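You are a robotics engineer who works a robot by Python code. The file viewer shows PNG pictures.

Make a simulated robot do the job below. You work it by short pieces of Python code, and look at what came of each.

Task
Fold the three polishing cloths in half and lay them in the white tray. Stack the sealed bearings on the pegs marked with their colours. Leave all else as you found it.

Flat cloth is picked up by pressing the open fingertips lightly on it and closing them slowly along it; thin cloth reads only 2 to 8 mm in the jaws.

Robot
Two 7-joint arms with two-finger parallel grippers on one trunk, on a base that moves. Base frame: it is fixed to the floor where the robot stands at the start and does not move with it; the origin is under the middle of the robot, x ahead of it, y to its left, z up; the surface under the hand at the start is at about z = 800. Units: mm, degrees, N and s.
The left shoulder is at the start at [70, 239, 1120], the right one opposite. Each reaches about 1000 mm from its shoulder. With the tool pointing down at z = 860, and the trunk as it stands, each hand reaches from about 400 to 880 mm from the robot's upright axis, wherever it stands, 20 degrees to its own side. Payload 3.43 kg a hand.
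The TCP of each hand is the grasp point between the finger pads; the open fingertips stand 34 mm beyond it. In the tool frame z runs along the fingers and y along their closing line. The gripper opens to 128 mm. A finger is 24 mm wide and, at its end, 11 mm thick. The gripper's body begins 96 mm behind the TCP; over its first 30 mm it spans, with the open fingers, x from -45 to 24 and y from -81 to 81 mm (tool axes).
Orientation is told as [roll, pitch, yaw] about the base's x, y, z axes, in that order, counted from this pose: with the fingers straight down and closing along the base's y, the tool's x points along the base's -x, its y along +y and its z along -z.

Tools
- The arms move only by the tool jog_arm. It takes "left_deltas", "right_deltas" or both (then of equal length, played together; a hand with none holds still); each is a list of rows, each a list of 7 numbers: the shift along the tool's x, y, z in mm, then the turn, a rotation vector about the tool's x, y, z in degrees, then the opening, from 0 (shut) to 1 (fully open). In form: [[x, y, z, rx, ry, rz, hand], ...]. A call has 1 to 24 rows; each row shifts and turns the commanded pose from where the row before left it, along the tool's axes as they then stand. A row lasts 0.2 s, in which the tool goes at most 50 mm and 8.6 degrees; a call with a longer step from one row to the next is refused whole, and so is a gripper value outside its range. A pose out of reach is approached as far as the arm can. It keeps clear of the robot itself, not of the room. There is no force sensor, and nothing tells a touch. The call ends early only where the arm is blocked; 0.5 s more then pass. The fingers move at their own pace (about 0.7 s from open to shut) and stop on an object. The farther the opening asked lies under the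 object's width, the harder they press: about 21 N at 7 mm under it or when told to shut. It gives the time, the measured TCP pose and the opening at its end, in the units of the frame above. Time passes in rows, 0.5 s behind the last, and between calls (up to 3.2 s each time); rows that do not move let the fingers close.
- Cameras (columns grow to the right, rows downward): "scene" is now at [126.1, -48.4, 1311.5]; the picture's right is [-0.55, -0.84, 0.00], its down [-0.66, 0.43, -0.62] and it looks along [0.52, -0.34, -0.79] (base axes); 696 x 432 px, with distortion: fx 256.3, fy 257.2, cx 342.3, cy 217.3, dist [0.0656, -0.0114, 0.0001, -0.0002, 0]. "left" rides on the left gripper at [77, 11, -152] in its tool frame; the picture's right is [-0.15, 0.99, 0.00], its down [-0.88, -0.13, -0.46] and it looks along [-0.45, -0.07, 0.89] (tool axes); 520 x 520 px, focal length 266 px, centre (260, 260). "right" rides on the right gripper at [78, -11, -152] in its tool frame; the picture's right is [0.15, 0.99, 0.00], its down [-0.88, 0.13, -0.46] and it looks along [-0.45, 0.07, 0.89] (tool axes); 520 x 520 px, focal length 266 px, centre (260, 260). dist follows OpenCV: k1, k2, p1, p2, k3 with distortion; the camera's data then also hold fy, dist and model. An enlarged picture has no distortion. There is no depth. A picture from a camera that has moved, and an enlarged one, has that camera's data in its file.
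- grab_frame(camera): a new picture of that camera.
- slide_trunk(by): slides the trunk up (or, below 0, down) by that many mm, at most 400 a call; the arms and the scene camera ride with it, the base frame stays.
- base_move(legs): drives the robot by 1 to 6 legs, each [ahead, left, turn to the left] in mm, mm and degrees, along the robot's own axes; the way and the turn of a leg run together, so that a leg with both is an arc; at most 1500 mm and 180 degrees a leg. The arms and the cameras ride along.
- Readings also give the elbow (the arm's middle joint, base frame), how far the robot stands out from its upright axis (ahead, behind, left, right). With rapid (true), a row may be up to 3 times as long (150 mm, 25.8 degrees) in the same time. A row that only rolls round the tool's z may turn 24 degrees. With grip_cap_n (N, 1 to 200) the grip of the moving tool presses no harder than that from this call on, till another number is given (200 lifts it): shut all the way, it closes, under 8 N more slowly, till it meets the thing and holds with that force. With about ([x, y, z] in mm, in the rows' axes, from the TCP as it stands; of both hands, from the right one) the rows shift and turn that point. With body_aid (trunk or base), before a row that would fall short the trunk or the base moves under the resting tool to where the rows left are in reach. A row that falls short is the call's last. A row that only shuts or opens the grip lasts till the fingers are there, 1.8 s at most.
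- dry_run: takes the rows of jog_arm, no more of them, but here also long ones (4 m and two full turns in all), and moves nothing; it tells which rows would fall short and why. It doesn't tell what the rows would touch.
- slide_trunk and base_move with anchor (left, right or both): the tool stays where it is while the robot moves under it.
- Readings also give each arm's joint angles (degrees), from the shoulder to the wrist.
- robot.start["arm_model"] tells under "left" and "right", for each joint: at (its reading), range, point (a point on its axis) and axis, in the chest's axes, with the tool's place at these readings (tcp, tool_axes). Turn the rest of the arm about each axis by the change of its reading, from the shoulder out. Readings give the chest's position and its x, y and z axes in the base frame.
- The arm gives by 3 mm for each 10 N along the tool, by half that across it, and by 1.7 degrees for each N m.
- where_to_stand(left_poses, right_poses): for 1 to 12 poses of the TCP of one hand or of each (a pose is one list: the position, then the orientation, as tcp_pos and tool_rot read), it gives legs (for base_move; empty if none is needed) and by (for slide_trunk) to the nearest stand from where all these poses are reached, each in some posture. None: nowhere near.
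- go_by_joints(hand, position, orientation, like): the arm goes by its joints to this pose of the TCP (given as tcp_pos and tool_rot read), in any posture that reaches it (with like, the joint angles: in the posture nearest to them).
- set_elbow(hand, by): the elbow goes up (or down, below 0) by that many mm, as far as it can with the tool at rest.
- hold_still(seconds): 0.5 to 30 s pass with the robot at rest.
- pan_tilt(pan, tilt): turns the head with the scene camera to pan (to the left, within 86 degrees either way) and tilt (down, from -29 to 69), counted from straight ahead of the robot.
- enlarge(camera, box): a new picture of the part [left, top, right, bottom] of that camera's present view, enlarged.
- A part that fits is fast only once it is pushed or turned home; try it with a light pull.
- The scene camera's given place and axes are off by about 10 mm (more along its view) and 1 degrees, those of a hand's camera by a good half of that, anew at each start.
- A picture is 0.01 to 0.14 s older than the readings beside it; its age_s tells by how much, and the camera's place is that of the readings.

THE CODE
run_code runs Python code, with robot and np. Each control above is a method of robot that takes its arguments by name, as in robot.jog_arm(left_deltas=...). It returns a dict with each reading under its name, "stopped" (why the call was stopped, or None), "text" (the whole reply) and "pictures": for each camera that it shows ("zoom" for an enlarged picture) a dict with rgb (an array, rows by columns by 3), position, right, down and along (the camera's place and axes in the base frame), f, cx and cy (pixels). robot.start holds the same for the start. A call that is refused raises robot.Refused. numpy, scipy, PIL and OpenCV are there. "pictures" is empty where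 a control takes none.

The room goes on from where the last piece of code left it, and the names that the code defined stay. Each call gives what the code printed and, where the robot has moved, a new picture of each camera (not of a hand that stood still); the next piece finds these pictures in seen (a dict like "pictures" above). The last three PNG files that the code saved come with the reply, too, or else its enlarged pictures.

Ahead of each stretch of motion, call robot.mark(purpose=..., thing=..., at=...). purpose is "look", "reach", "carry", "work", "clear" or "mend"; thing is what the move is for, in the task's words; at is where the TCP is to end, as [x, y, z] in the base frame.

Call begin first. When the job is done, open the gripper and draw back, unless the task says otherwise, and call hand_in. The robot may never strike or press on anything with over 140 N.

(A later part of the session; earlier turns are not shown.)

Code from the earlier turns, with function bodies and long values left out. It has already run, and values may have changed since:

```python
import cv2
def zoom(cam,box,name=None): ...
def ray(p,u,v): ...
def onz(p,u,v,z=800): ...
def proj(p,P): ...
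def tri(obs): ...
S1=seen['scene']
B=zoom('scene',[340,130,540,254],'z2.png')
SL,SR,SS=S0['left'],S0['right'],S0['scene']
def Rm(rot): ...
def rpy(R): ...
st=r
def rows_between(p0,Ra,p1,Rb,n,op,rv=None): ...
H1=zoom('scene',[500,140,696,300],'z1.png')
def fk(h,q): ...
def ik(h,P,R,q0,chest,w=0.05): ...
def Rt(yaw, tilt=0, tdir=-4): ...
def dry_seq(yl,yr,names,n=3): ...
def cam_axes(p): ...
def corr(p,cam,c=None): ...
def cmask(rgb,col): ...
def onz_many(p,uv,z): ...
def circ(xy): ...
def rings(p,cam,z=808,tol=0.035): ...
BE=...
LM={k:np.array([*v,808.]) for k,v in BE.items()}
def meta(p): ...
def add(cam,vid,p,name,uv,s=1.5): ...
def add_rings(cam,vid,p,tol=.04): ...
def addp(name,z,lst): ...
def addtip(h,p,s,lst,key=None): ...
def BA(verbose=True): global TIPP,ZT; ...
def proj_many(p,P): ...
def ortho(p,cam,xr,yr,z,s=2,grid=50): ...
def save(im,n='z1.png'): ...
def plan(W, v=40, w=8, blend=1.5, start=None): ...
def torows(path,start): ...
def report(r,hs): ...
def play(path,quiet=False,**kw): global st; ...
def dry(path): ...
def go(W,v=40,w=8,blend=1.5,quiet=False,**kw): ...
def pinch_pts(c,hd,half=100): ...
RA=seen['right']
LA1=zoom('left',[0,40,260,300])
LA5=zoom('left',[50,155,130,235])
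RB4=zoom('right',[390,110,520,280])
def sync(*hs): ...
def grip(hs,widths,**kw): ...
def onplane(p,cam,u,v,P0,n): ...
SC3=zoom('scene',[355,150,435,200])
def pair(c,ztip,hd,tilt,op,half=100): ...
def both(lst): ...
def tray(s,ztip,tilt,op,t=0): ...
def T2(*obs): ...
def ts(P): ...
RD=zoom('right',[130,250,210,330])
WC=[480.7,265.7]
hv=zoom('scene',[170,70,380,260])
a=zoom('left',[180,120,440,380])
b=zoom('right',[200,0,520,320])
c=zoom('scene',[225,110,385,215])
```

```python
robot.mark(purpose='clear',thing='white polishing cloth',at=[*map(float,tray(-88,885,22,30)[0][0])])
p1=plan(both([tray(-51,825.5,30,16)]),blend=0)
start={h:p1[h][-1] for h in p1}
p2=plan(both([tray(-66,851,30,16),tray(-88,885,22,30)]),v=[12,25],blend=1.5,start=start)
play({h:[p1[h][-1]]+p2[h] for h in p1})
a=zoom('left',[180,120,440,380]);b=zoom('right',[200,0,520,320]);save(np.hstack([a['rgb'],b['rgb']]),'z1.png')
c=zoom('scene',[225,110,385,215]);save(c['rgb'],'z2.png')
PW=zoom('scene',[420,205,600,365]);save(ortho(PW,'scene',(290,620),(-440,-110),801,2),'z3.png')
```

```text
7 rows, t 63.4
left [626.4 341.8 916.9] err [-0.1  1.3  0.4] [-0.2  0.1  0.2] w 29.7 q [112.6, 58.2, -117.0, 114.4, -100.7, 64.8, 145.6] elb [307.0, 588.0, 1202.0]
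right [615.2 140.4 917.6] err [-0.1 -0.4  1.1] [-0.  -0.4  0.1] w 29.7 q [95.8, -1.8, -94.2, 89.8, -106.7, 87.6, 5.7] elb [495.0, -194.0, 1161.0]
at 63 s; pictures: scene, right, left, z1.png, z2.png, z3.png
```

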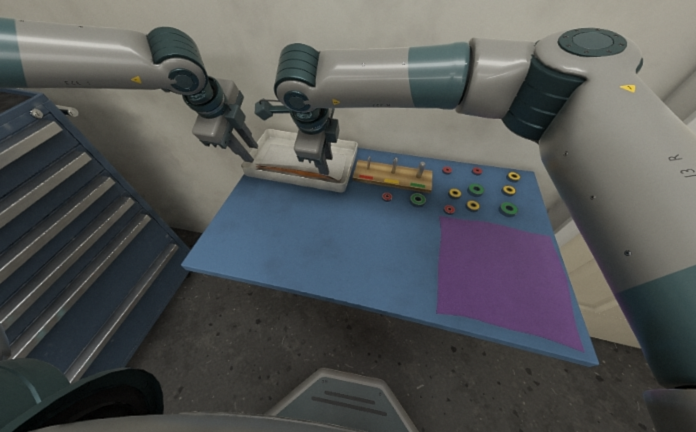

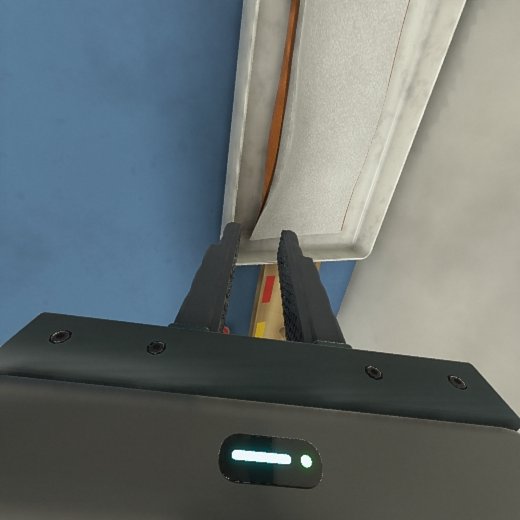

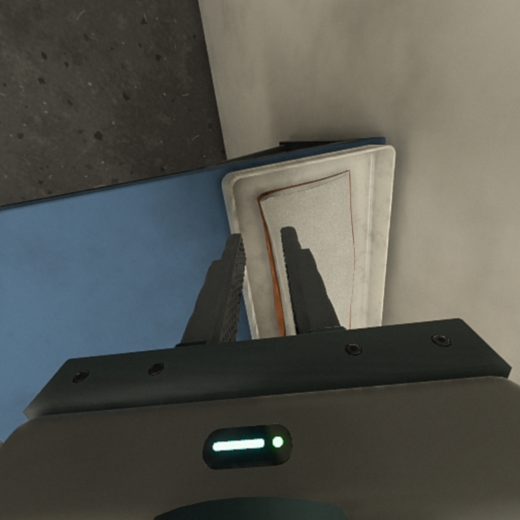

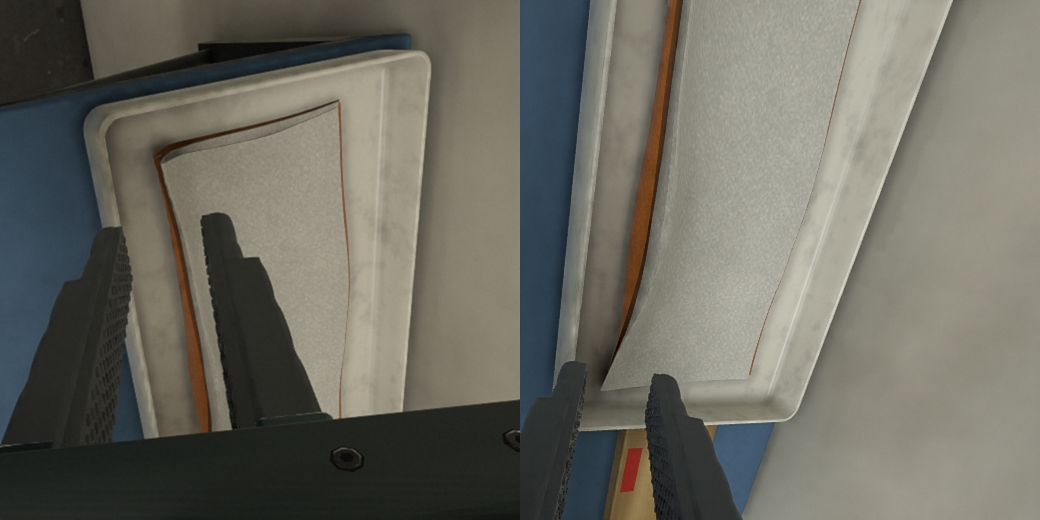

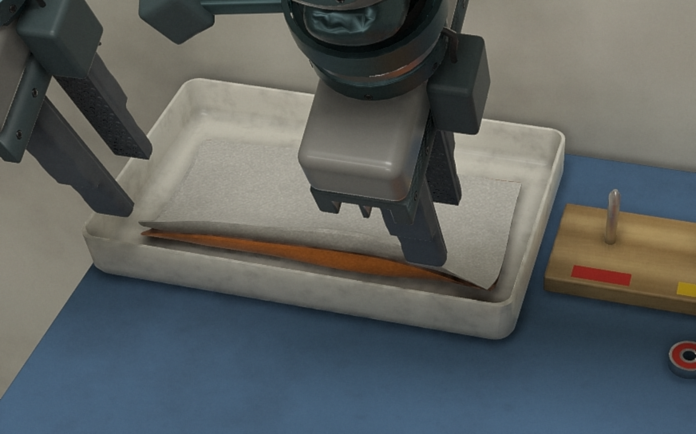

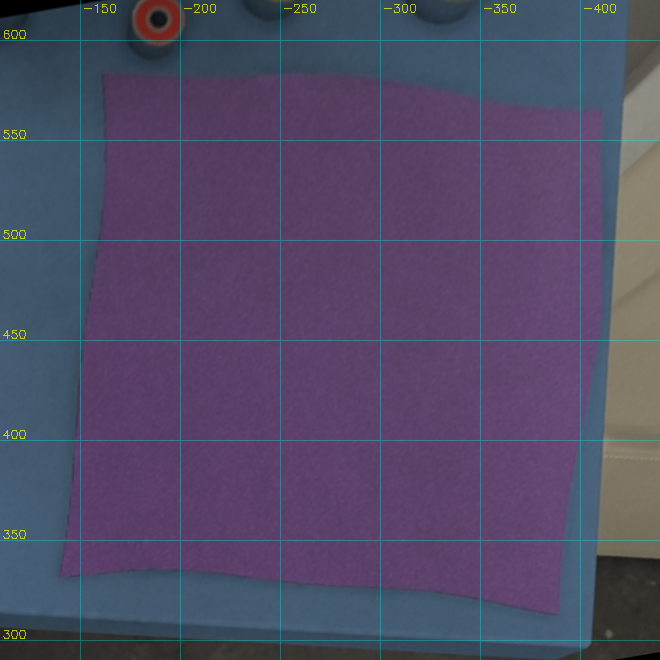

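```python
print('door foot',onz(corr(SS,'scene'),425,226,0),onz(corr(SS,'scene'),472,200,0),'wall foot',onz(corr(SS,'scene'),482,190,0),onz(corr(SS,'scene'),510,214,0))
PC=[449.3,-274.9]
ways=[pair([530,120],890,-3.7,12,40),pair([452,-240],860,-4.35,0,52),pair(PC,832,-4.35,0,52),pair(PC,806,-4.35,0,52),pair(PC,798.6,-4.35,0,52)]
pth=plan(both(ways),v=[38,38,26,16,4],blend=2)
print(len(pth['left']),dry(pth))
chk=plan(both(ways+[pair(PC,962,-4.35,0,0),pair([480,0],980,-4,0,0),pair([545,175],985,-3.7,10,0),tray(-65,985,18,0),tray(64,942,28,0),tray(-51,830,30,0)]),v=90,w=20,blend=0);print(dry(chk))
```

```text
door foot [  644.  -1029.7     0. ] [  629.7 -1453.7     0. ] wall foot [  654.6 -1587.2     0. ] [  415.8 -1554.5     0. ]
21 every row is in reach
every row is in reach
at 63 s; pictures: scene
```

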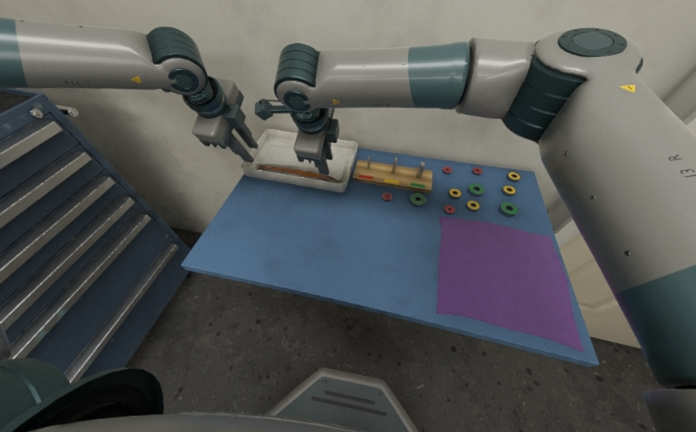

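```python
q=corr(SR,'right');print('door foot',onz(q,0,175,0),onz(q,193,213,0),onz(q,170,208,0))
q=corr(RA,'right');print('RA',onz(q,108,277,0),onz(q,10,335,0),onz(q,0,256,0))
D1=zoom('scene',[480,40,696,380]);save(D1['rgb'],'z1.png');save(np.hstack([SR['rgb'],RA['rgb']]),'z2.png')
```

```text
door foot [  648.1 -1370.3     0. ] [ 689.3 -593.6    0. ] [ 682.  -691.2    0. ]
RA [  664.1 -1168.3     0. ] [  766.6 -1899.      0. ] [  379.9 -1568.2     0. ]
at 63 s; pictures: z1.png, z2.png
```

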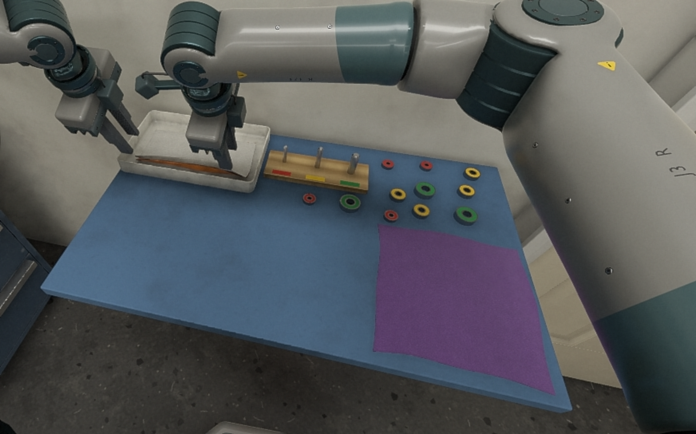

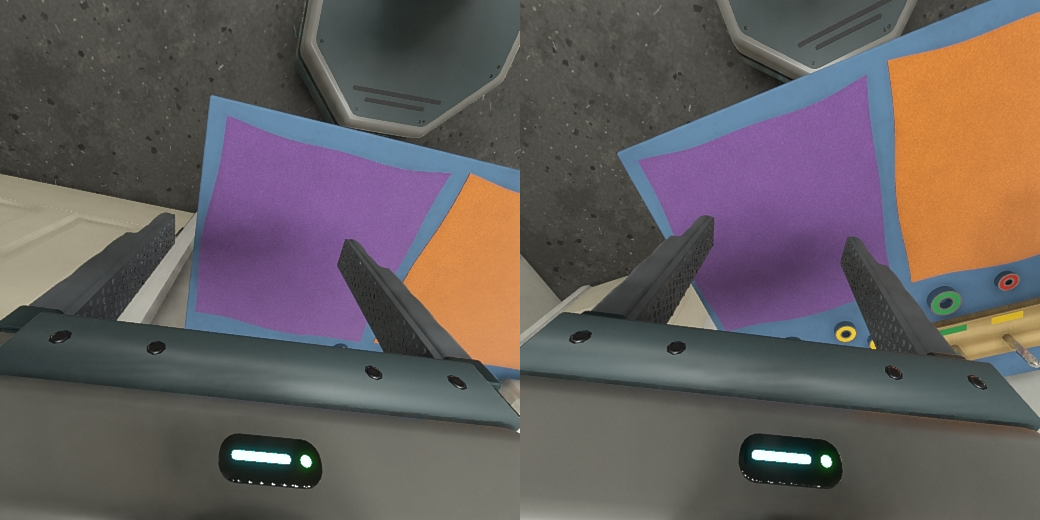

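```python
robot.mark(purpose='reach',thing='purple polishing cloth',at=[*map(float,ways[-1][0][0])])
play(pth)
```

```text
21 rows, t 68.7
left [ 457.3 -176.1  836.2] err [ 0.4 -0.9  3.6] [0.1 0.1 0.2] w 51.8 q [121.2, -20.1, -130.1, 95.6, -52.4, 42.9, 173.4] elb [418.0, 69.0, 1307.0]
right [ 442.3 -376.8  835.8] err [ 0.6 -2.2  3.2] [ 0.1 -0.3  0.1] w 51.6 q [86.5, 72.5, -94.4, 129.4, -96.2, 84.6, -28.5] elb [229.0, -638.0, 1109.0]
at 69 s; pictures: scene, right, left
```

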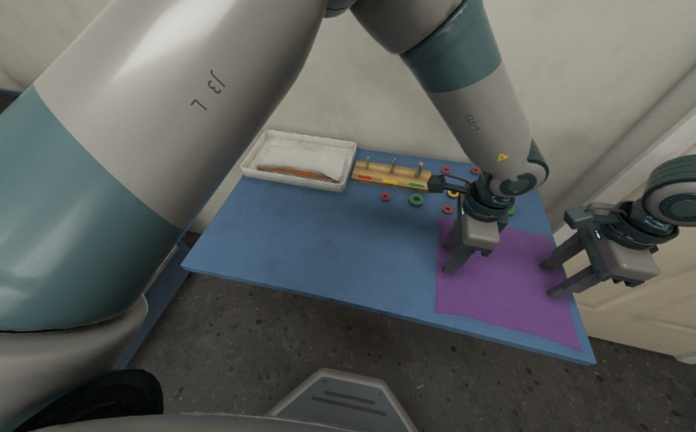

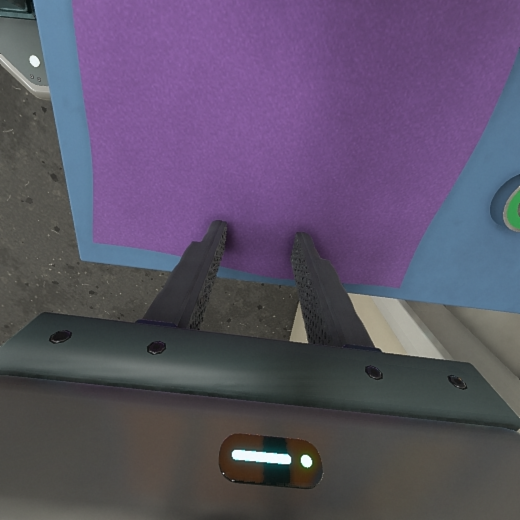

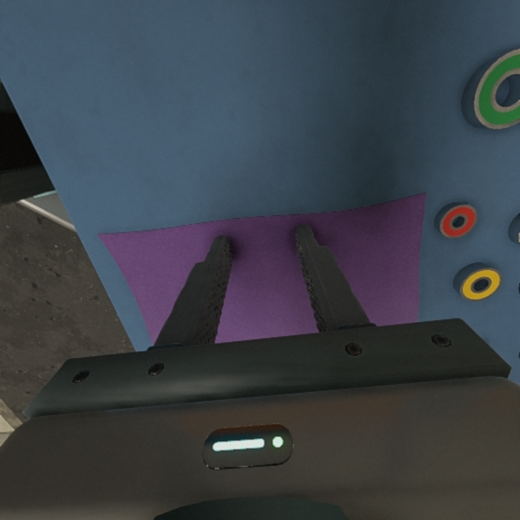

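```python
LE=zoom('left',[410,170,520,320]);print(add_rings('left','l5',LE))
TS=zoom('scene',[225,110,385,215]);save(TS['rgb'],'z2.png')
robot.mark(purpose='work',thing='purple polishing cloth',at=[*map(float,pair(PC,960,-4.35,0,0)[0][0])])
grip(['left','right'],list(np.linspace(52,0,12)[1:])+[0])
if 1.5<st['left_width']<9 and 1.5<st['right_width']<9:
    go(both([pair(PC,826,-4.35,0,0),pair(PC,962,-4.35,0,0)]),v=[10,17],blend=2)
    hv=zoom('scene',[400,150,696,334]);save(hv['rgb'],'z1.png')
```

```text
['r2', 'y1']
12 rows, t 77.0
left [ 457.2 -176.6  836.1] err [ 0.3 -1.4  3.5] [ 0.1 -0.2  0.1] w 2.5 q [121.4, -20.3, -130.3, 95.7, -52.5, 42.6, 173.6] elb [416.0, 67.0, 1308.0]
right [ 442.4 -376.8  835.7] err [ 0.7 -2.2  3.1] [-0.1 -0.1  0.2] w 5.2 q [86.4, 72.4, -94.2, 129.3, -96.1, 84.8, -28.5] elb [230.0, -638.0, 1108.0]
13 rows, t 81.1
left [ 457.2 -174.2  996.5] err [0.3 1.  0.5] [ 0.1 -0.1  0. ] w 2.5 q [132.9, -12.3, -118.4, 94.0, -42.7, 58.6, 166.7] elb [383.0, 120.0, 1390.0]
right [ 441.5 -374.4  997.1] err [-0.2  0.2  1.1] [0.  0.  0.2] w 2.5 q [102.2, 70.8, -83.7, 127.2, -76.1, 101.7, -27.7] elb [237.0, -633.0, 1160.0]
at 81 s; pictures: scene, right, left, z2.png, z1.png
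```

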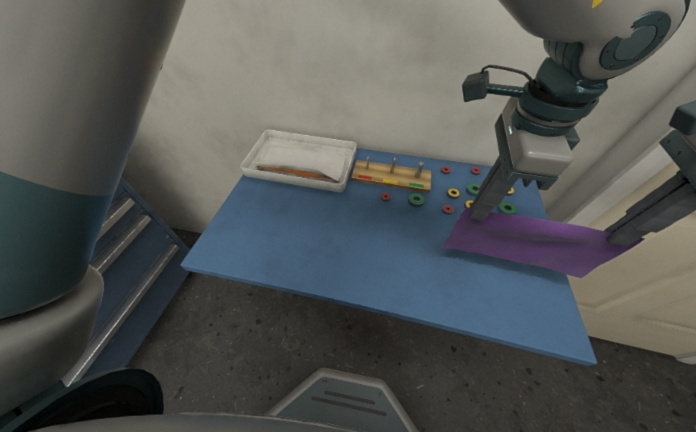

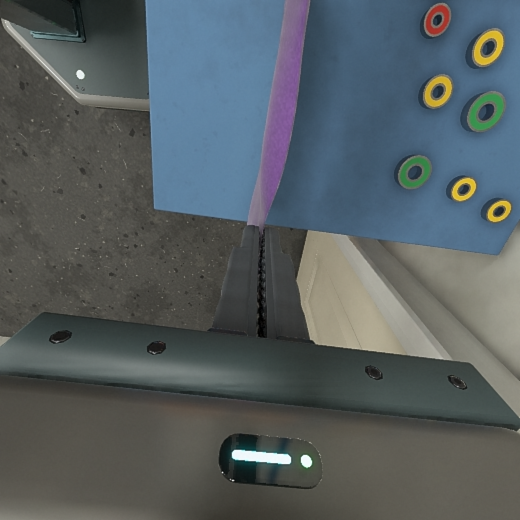

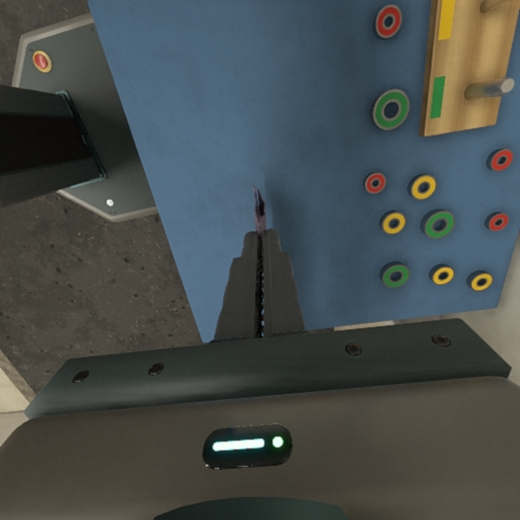

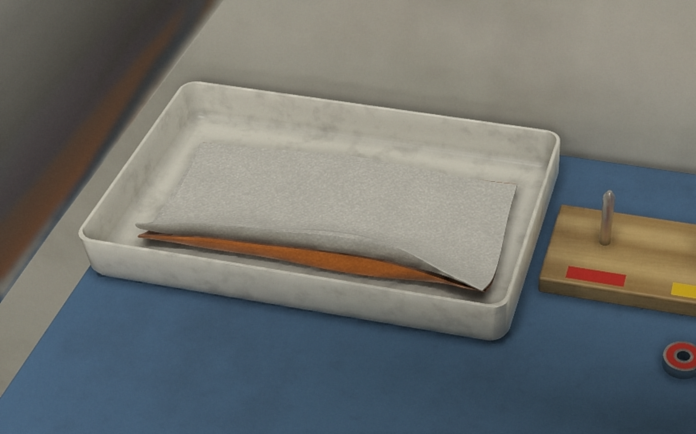

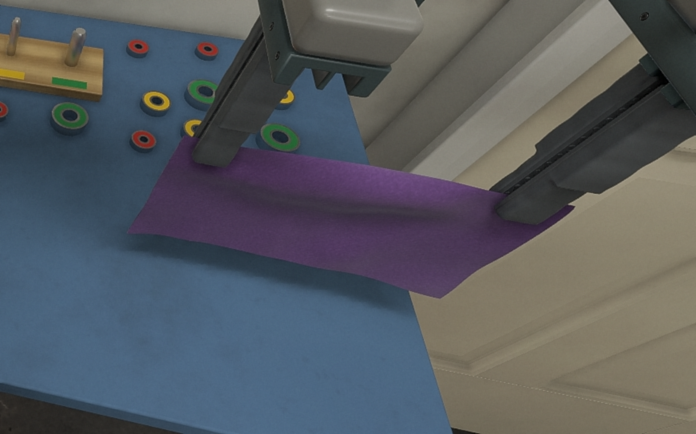

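```python
LF=seen['left'];RF=seen['right']
LF1=zoom('left',[355,140,520,305]);LF2=zoom('left',[360,0,520,160]);RF1=zoom('right',[390,0,520,140]);RF2=zoom('right',[385,135,520,270]);LF3=zoom('left',[450,50,520,120]);RF3=zoom('right',[290,190,520,420])
print(add_rings('left','l6',LF1),add_rings('left','l6',LF2),add_rings('right','r6',RF1),add_rings('right','r6',RF2))
save(np.hstack([LF3['rgb'],RF3['rgb']]),'z3.png')
robot.mark(purpose='carry',thing='purple polishing cloth',at=[*map(float,tray(-51,830,30,0)[0][0])])
ways=[pair([480,20],980,-4,3,0),pair([550,190],987,-3.7,10,0),tray(-65,987,18,0),tray(62,943,28,0)]
pth=plan(both(ways),v=[38,34,28,20],blend=3);print(len(pth['left']))
t=dry(pth);print(t)
if t.startswith('every'):
    play(pth)
    a=zoom('scene',[225,90,385,215]);b=zoom('left',[160,120,400,360]);save(a['rgb'],'z1.png');save(b['rgb'],'z2.png')
```

```text
['r4', 'r2', 'r3', 'y4', 'y3', 'y1', 'y2', 'g2', 'g3'] ['r1', 'g1'] ['r2', 'y1', 'y2', 'g3'] ['y4', 'y3', 'g2']
27
every row is in reach
27 rows, t 89.2
left [773.4 333.1 973.5] err [0.4 0.8 0.5] [ 0.   0.1 -0.2] w 2.5 q [117.1, 42.7, -124.5, 88.0, -88.2, 53.8, 131.5] elb [375.0, 510.0, 1255.0]
right [762.  132.3 975.8] err [ 0.1 -0.3  2.8] [ 0.1 -0.2 -0.1] w 2.4 q [100.8, -6.1, -97.4, 62.3, -103.8, 78.6, -15.9] elb [486.0, -162.0, 1194.0]
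at 89 s; pictures: scene, right, left, z3.png, z1.png, z2.png
```

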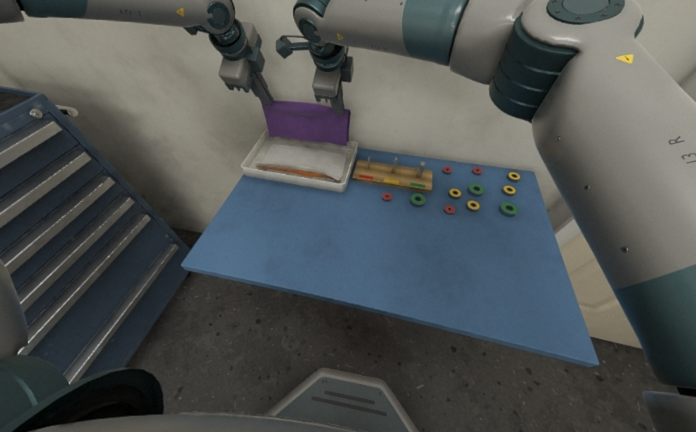

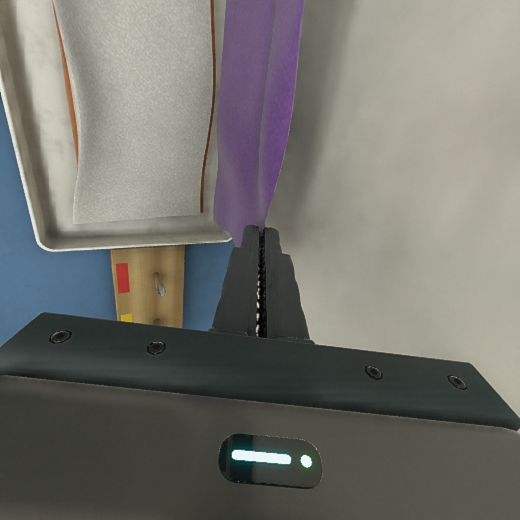

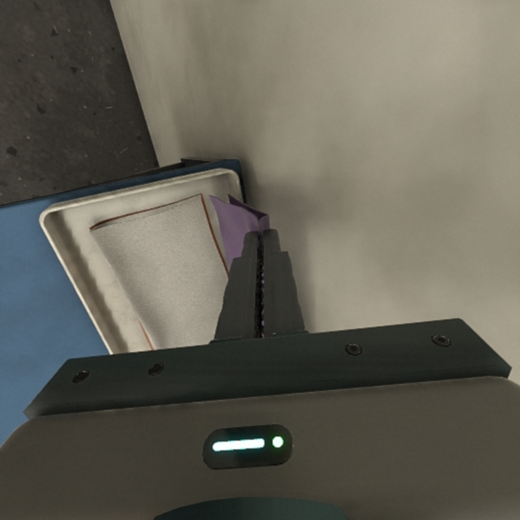

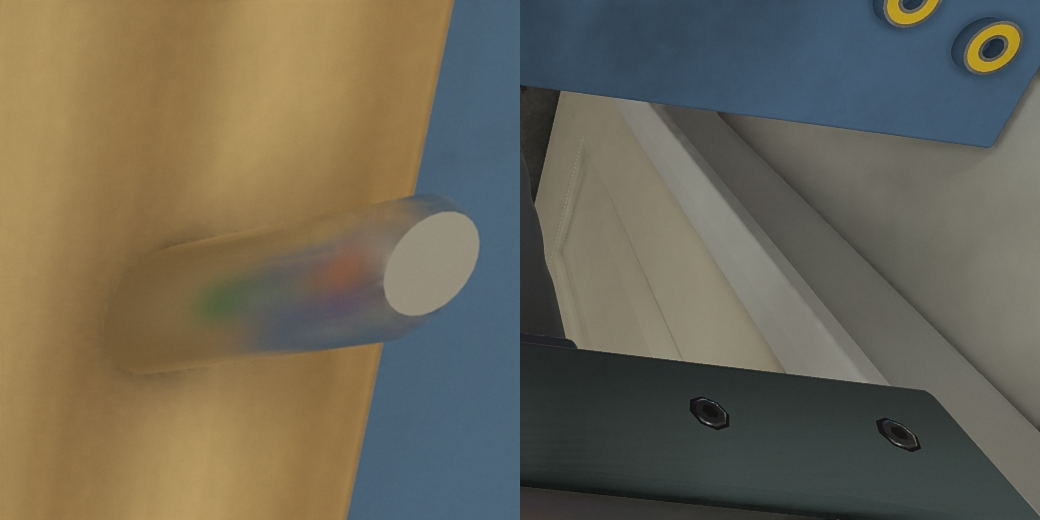

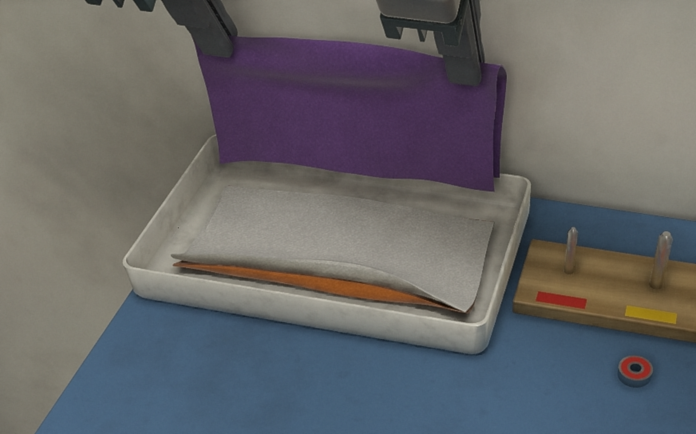

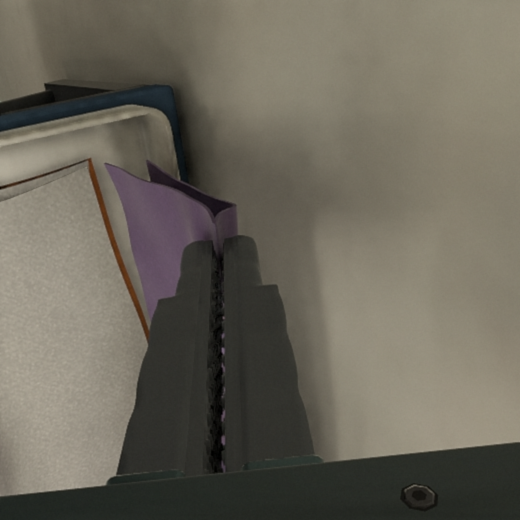

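```python
addp('peg_g',0,[('left','l6',LF3,(432,263),1.5)])
sync('left','right')
go(both([tray(57,926,28,0),tray(31,906,29,0),tray(-43,829,30,0)]),v=[10,11,12],blend=2)
a=zoom('left',[180,120,440,380]);b=zoom('right',[200,0,520,320]);save(np.hstack([a['rgb'],b['rgb']]),'z1.png')
c=zoom('scene',[225,110,385,215]);save(c['rgb'],'z2.png')
```

```text
17 rows, t 93.2
left [667.2 337.8 858.1] err [ 0.  -0.4 -0.3] [-0.  -0.   0.3] w 2.5 q [104.3, 56.2, -118.2, 111.8, -116.8, 55.3, 153.3] elb [328.0, 580.0, 1169.0]
right [656.4 138.6 858.2] err [ 0.4  0.1 -0.2] [-0.1  0.2 -0.1] w 2.4 q [94.6, -3.4, -104.3, 86.6, -115.1, 78.8, 9.0] elb [495.0, -183.0, 1146.0]
at 93 s; pictures: scene, right, left, z1.png, z2.png
```

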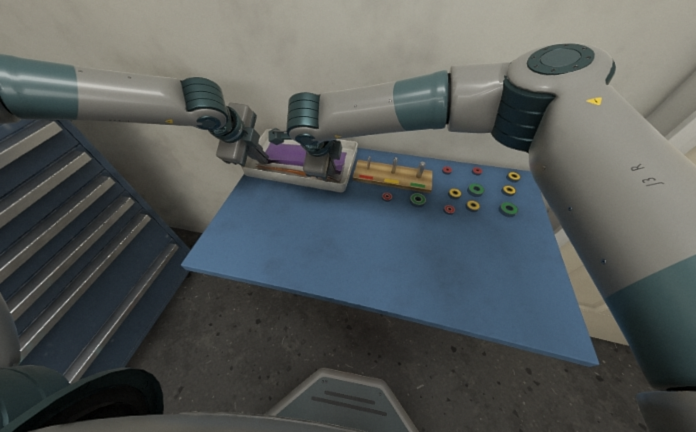

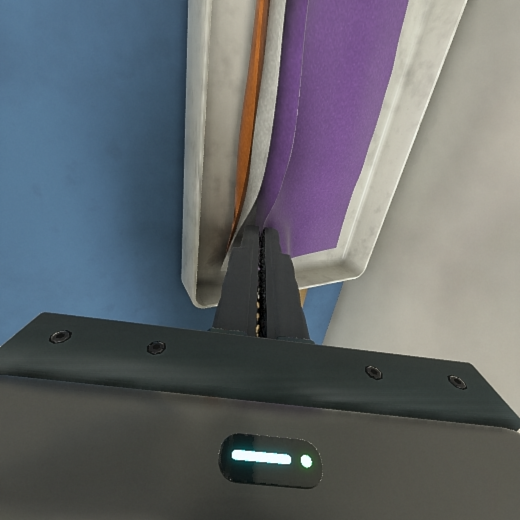

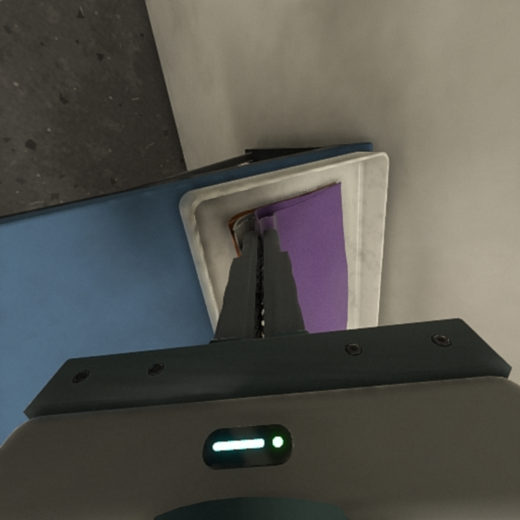

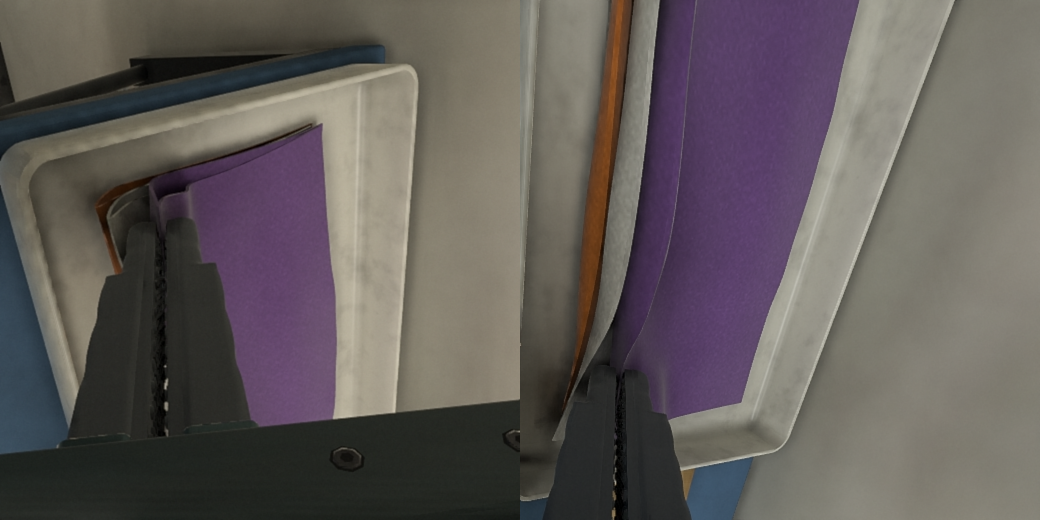

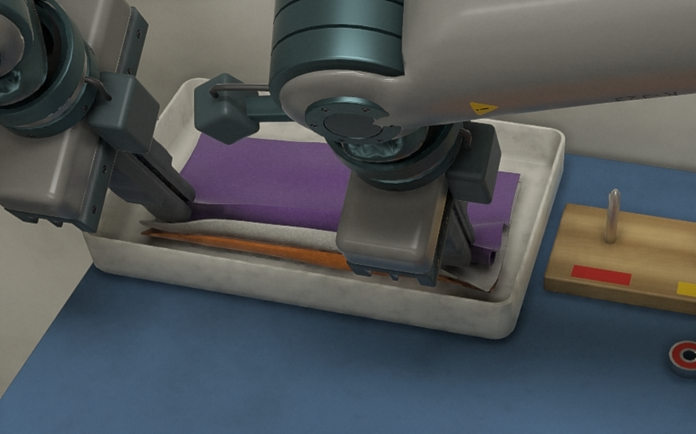

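```python
f_=zoom('left',[222,175,302,255]);g=zoom('scene',[315,150,355,185]);h_=zoom('scene',[255,145,305,180])
save(f_['rgb'],'z1.png');save(np.vstack([g['rgb'],h_['rgb']]) if g['rgb'].shape[1]==h_['rgb'].shape[1] else g['rgb'],'z2.png')
for z in(835,840,845,850,855):
    print(z,'scene',ts(onz(corr(c,'scene'),330,209,z)),'right',ts(onz(corr(b,'right'),177,5,z)),ts(onz(corr(b,'right'),172,90,z)))
```

```text
835 scene [-30.6  -8.2 835. ] right [-39.8  38.6 835. ] [-35.6  17.2 835. ]
840 scene [-36.2 -10.7 840. ] right [-43.2  36.6 840. ] [-39.2  15.9 840. ]
845 scene [-41.8 -13.2 845. ] right [-46.7  34.7 845. ] [-42.7  14.6 845. ]
850 scene [-47.3 -15.7 850. ] right [-50.1  32.7 850. ] [-46.3  13.4 850. ]
855 scene [-52.9 -18.2 855. ] right [-53.6  30.8 855. ] [-49.9  12.1 855. ]
at 93 s; pictures: z1.png, z2.png
```

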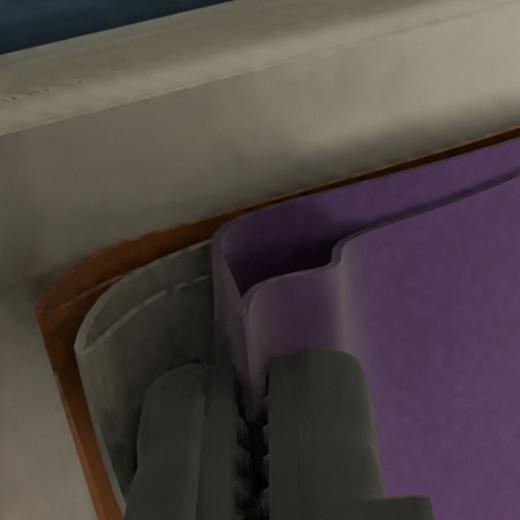

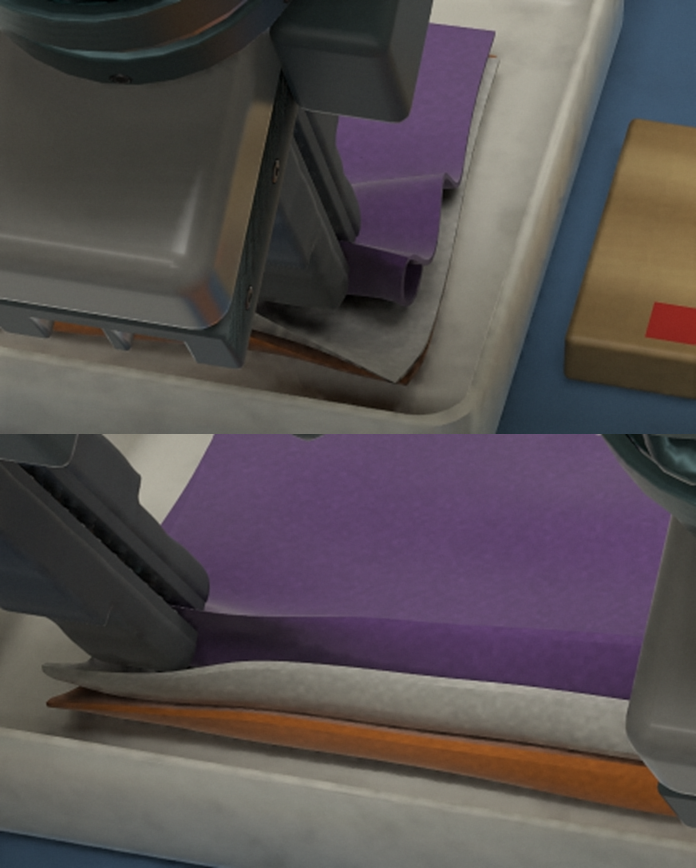

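```python
go(both([tray(-49,833,30,0),tray(-60,832,30,0)]),v=[5,5],blend=1)
a=zoom('left',[180,120,440,380]);b=zoom('right',[200,0,520,320]);save(np.hstack([a['rgb'],b['rgb']]),'z1.png')
c=zoom('scene',[225,110,385,215]);save(c['rgb'],'z2.png')
f_=zoom('left',[222,175,302,255]);save(f_['rgb'],'z3.png')
```

```text
5 rows, t 94.6
left [650.3 338.5 861.8] err [ 0.1 -0.6  0.4] [-0.  -0.   0.2] w 2.5 q [104.7, 58.0, -117.9, 115.1, -117.8, 56.7, 154.5] elb [317.0, 587.0, 1169.0]
right [639.5 138.8 860.8] err [ 0.5 -0.7 -0.6] [-0.1  0.2 -0.1] w 2.4 q [95.6, -3.4, -104.9, 89.8, -114.6, 79.3, 11.9] elb [495.0, -183.0, 1153.0]
at 95 s; pictures: scene, right, left, z1.png, z2.png, z3.png
```

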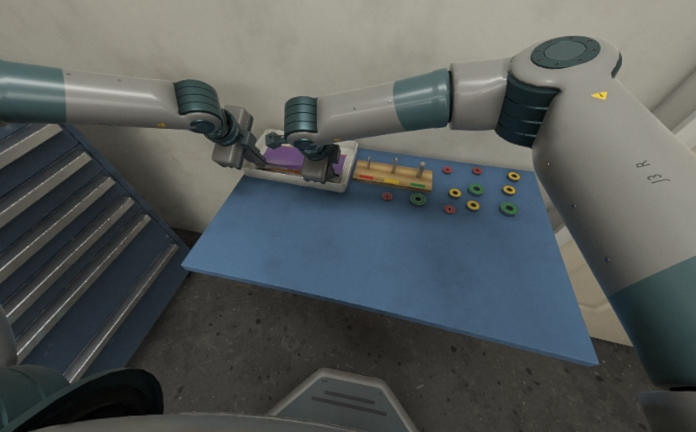

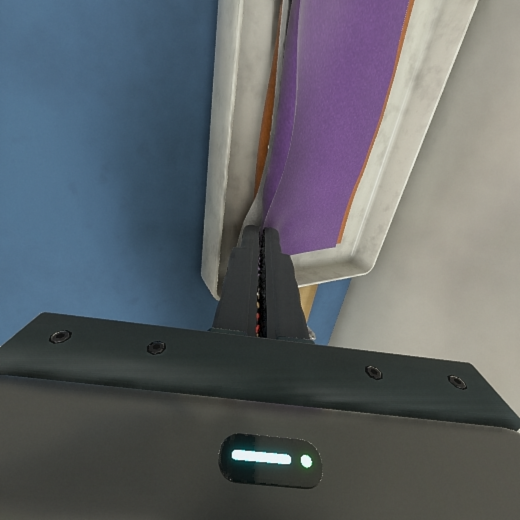

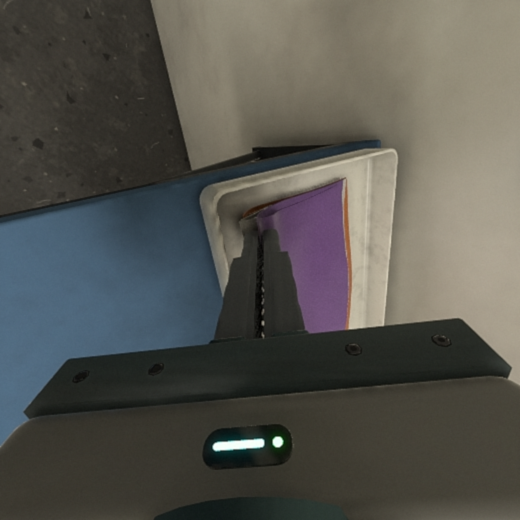

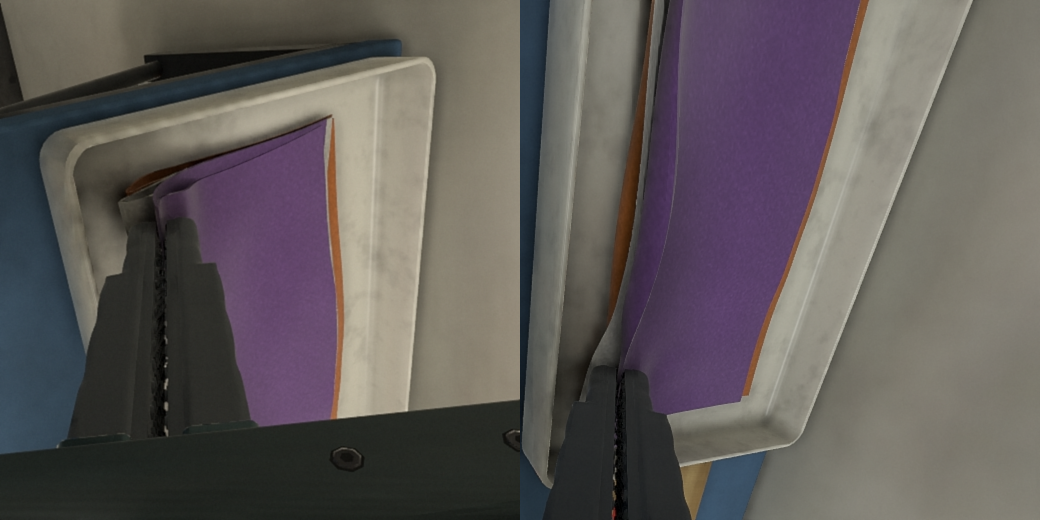

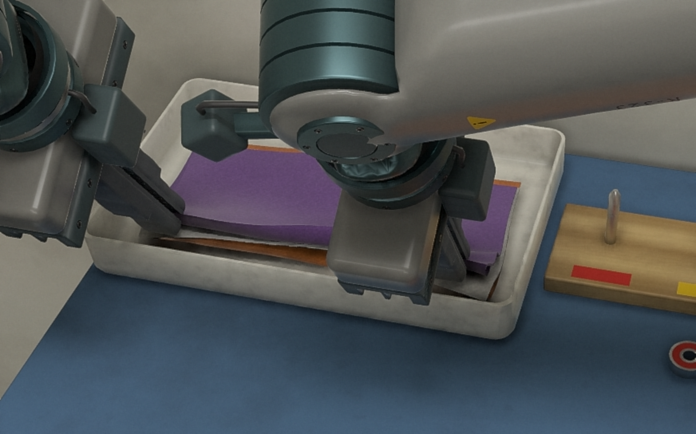

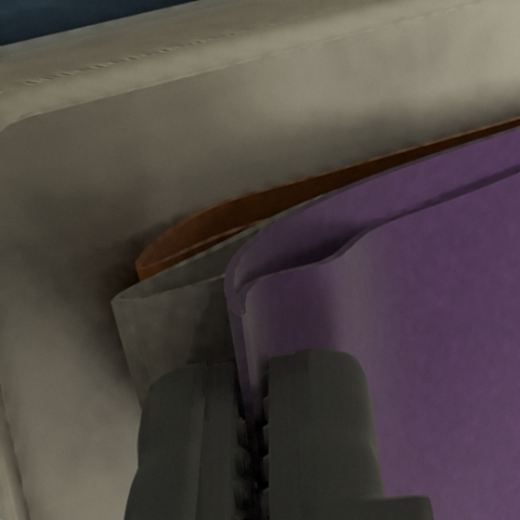

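```python
robot.mark(purpose='clear',thing='purple polishing cloth',at=[*map(float,tray(-105,905,18,40)[0][0])])
p1=plan(both([tray(-60,834,30,15)]),blend=0)
start={h:p1[h][-1] for h in p1}
p2=plan(both([tray(-74,860,30,15),tray(-105,905,18,40)]),v=[11,25],blend=1.5,start=start)
play({h:[p1[h][-1]]+p2[h] for h in p1})
a=zoom('left',[200,110,440,350]);b=zoom('right',[200,0,480,280]);save(np.hstack([a['rgb'],b['rgb']]),'z1.png')
c=zoom('scene',[225,110,385,215]);save(c['rgb'],'z2.png')
```

```text
8 rows, t 96.6
left [611.5 340.4 937.4] err [-0.3 -0.9  0.1] [-0.2  0.   0.2] w 39.4 q [114.9, 57.9, -115.9, 114.1, -94.5, 69.3, 143.2] elb [304.9, 587.0, 1213.0]
right [600.5 141.2 936.7] err [-0.1 -0.4 -0.6] [-0.2  0.   0. ] w 39.6 q [100.3, -2.0, -95.8, 89.0, -97.9, 85.5, 4.9] elb [491.0, -192.0, 1193.0]
at 97 s; pictures: scene, right, left, z1.png, z2.png
```

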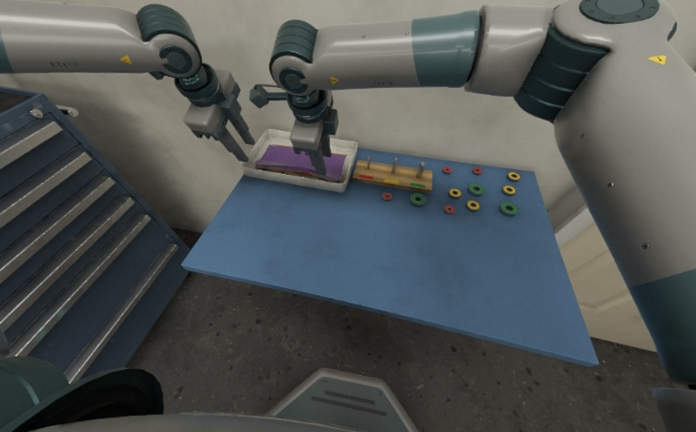

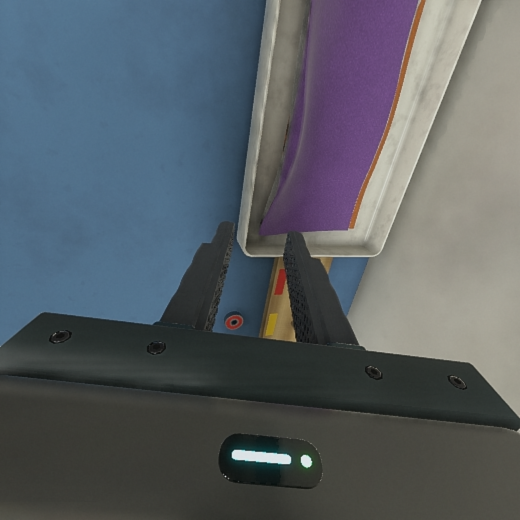

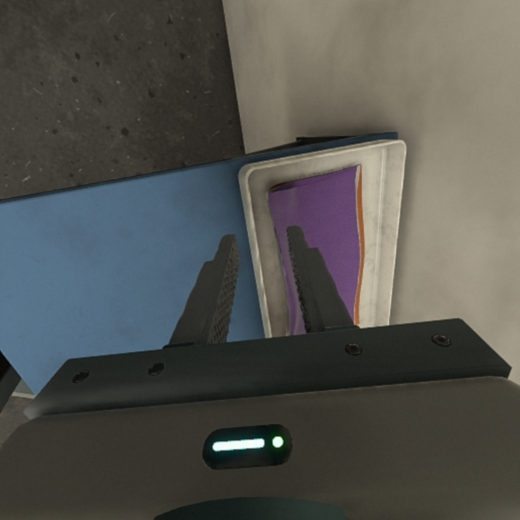

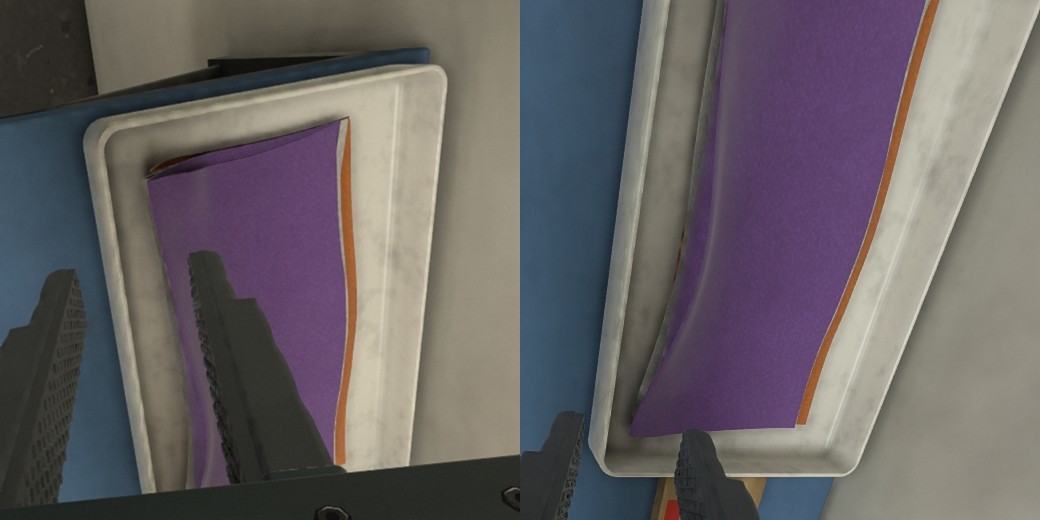

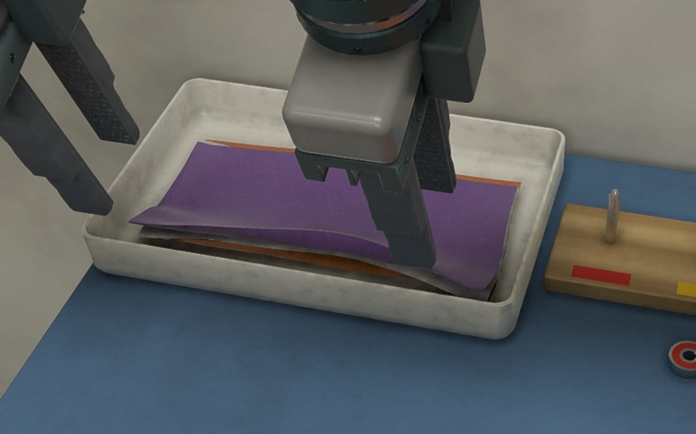

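```python
q=corr(seen['left'],'left');print('wall foot',onz(q,223,0,0),onz(q,245,150,0))
q=corr(LF,'left');print('table far edge',onz(q,497,305,800),onz(q,519,252,800))
q=corr(RF3,'right');print('table corner',onz(q,472,148,800))
q=corr(S1,'scene');print('table far edge',onz(corr(B,'scene'),330,103,800),onz(corr(B,'scene'),665,148,800))
# door frame / wall junction (a vertical line): intersect its bearings from two cameras
def hline(p,cam,uv):
    o,d=ray(corr(p,cam),*uv);return o[:2],d[:2]/np.linalg.norm(d[:2])
def hx(l1,l2):
    t=np.linalg.solve(np.c_[l1[1],-l2[1]],l2[0]-l1[0]);return l1[0]+t[0]*l1[1]
print('junction',hx(hline(RF3,'right',(400,314)),hline(H1,'scene',(400,95))),hx(hline(RF3,'right',(205,118)),hline(H1,'scene',(490,10))))
BA()
for k in list(BE)+['peg_r','peg_y','peg_g']: print(k,LM[k].round(2).tolist())
print({k:np.round(v,2).tolist() for k,v in VW.items()})
```

```text
wall foot [873.3 779.3   0. ] [845.3 334.8   0. ]
table far edge [ 794.8 -429.1  800. ] [ 809.8 -334.6  800. ]
table corner [ 796.8 -437.3  800. ]
table far edge [ 806.6 -157.9  800. ] [ 794.8 -434.5  800. ]
junction [ 874.3 -623.9] [ 780.3 -549.9]
cost 46.8 n 465 ZT 799.9 +- 0.5 {'r': np.float64(7.7), 'y': np.float64(9.7), 'g': np.float64(11.7)} [11.7  0.9 34. ]
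scene [0.39, -4.59, -9.8, 0.15, 0.4, 0.31] [1.07, 1.34, 1.05, 0.11, 0.09, 0.08]
left [-1.33, -1.59, -10.3, 0.37, -0.36, -0.33] [0.34, 0.45, 0.59, 0.08, 0.07, 0.07]
right [1.8, 0.85, -4.08, 0.56, -0.21, -0.46] [0.45, 0.48, 0.62, 0.09, 0.1, 0.07]
outliers []
r1 [622.0, -26.22, 807.55]
r2 [604.12, -186.75, 807.53]
r3 [757.07, -192.4, 807.55]
r4 [766.76, -276.41, 807.55]
y1 [626.44, -246.38, 809.62]
y2 [663.61, -205.14, 809.61]
y3 [698.48, -346.68, 809.62]
y4 [756.23, -370.56, 809.63]
g1 [622.54, -107.06, 811.58]
g2 [628.59, -331.16, 811.58]
g3 [686.17, -261.47, 811.59]
peg_r [715.77, 35.73, 857.74]
peg_y [711.53, -36.18, 865.72]
peg_g [707.22, -108.09, 861.7]
{'l0': [0.11, 0.1, 0.04, -0.02, -0.0, -0.01], 'l1': [0.33, -0.04, -0.07, 0.0, 0.03, -0.0], 'l2': [0.01, -0.04, -0.09, 0.0, 0.01, -0.03], 'l3': [0.15, 0.13, 0.1, -0.01, 0.02, 0.01], 'l5': [0.24, 0.25, -0.05, -0.02, 0.02, 0.02], 'l6': [0.46, 0.18, 0.21, -0.01, 0.03, 0.02], 'r0': [0.11, 0.03, -0.12, 0.0, 0.02, 0.02], 'r1': [-0.06, -0.07, 0.17, -0.0, -0.01, -0.01], 'r2': [-0.25, -0.0, -0.06, 0.0, -0.03, -0.03], 'r3': [-0.29, 0.01, -0.03, -0.04, -0.04, -0.02], 'r4': [0.08, -0.41, 0.08, 0.05, 0.01, 0.02], 'r6': [-0.19, -0.18, -0.27, 0.06, -0.03, 0.0], 's0': [-0.21, 0.07, 0.0, -0.03, -0.04, 0.01], 's1': [0.04, -0.04, 0.0, 0.0, 0.02, -0.0], 's2': [0.11, -0.01, -0.01, 0.01, 0.01, -0.01], 's3': [0.06, -0.04, -0.01, 0.02, 0.01, 0.01]}
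at 97 s; pictures: none, as the robot has not moved
```

```python
def patch(p,cam,c,z,hw=25,s=8):
    im=ortho(p,cam,(c[0]-hw,c[0]+hw),(c[1]-hw,c[1]+hw),z,s,grid=0).copy();n=im.shape[0]
    for k in range(-20,21,5):
        x=int(n/2+k*s);cv2.line(im,(x,n//2-4),(x,n//2+4),(255,255,255),1);cv2.line(im,(n//2-4,x),(n//2+4,x),(255,255,255),1)
    return im
top=np.hstack([patch(RB4,'right',LM['r1'],807.7),patch(RF1,'right',LM['y2'],809.7),patch(RB4,'right',LM['g1'],811.7)])
bot=np.hstack([patch(RD,'right',LM['peg_r'],857.7),patch(LA5,'left',LM['peg_y'],865.7),patch(LF3,'left',LM['peg_g'],861.7)])
save(np.vstack([top,bot]),'z1.png')
# board top height from label corners
for r_ in(T2(('scene',SC3,479,281),('left',LA1,217,92)),T2(('scene',SC3,605,301),('left',LA1,195,94)),T2(('scene',SC3,604,325),('left',LA1,217,92)),T2(('scene',SC3,477,306),('left',LA1,242,184)),T2(('scene',SC3,249,271),('left',LA1,283,323)),T2(('scene',SC3,30,235),('left',LA1,315,436))): print(r_)
```

```text
(array([ 650.7, -100.3,  842.1]), [19.0, 19.0])
(array([ 676.2, -126.1,  813.1]), [0.2, 0.2])
(array([ 665.5, -125.5,  812.9]), [0.3, 0.3])
(array([669.5, -86.1, 810.9]), [0.5, 0.5])
(array([673.6, -13.6, 810.5]), [0.2, 0.2])
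(array([677.7,  58.5, 811.3]), [0.4, 0.4])
at 97 s; pictures: z1.png
```

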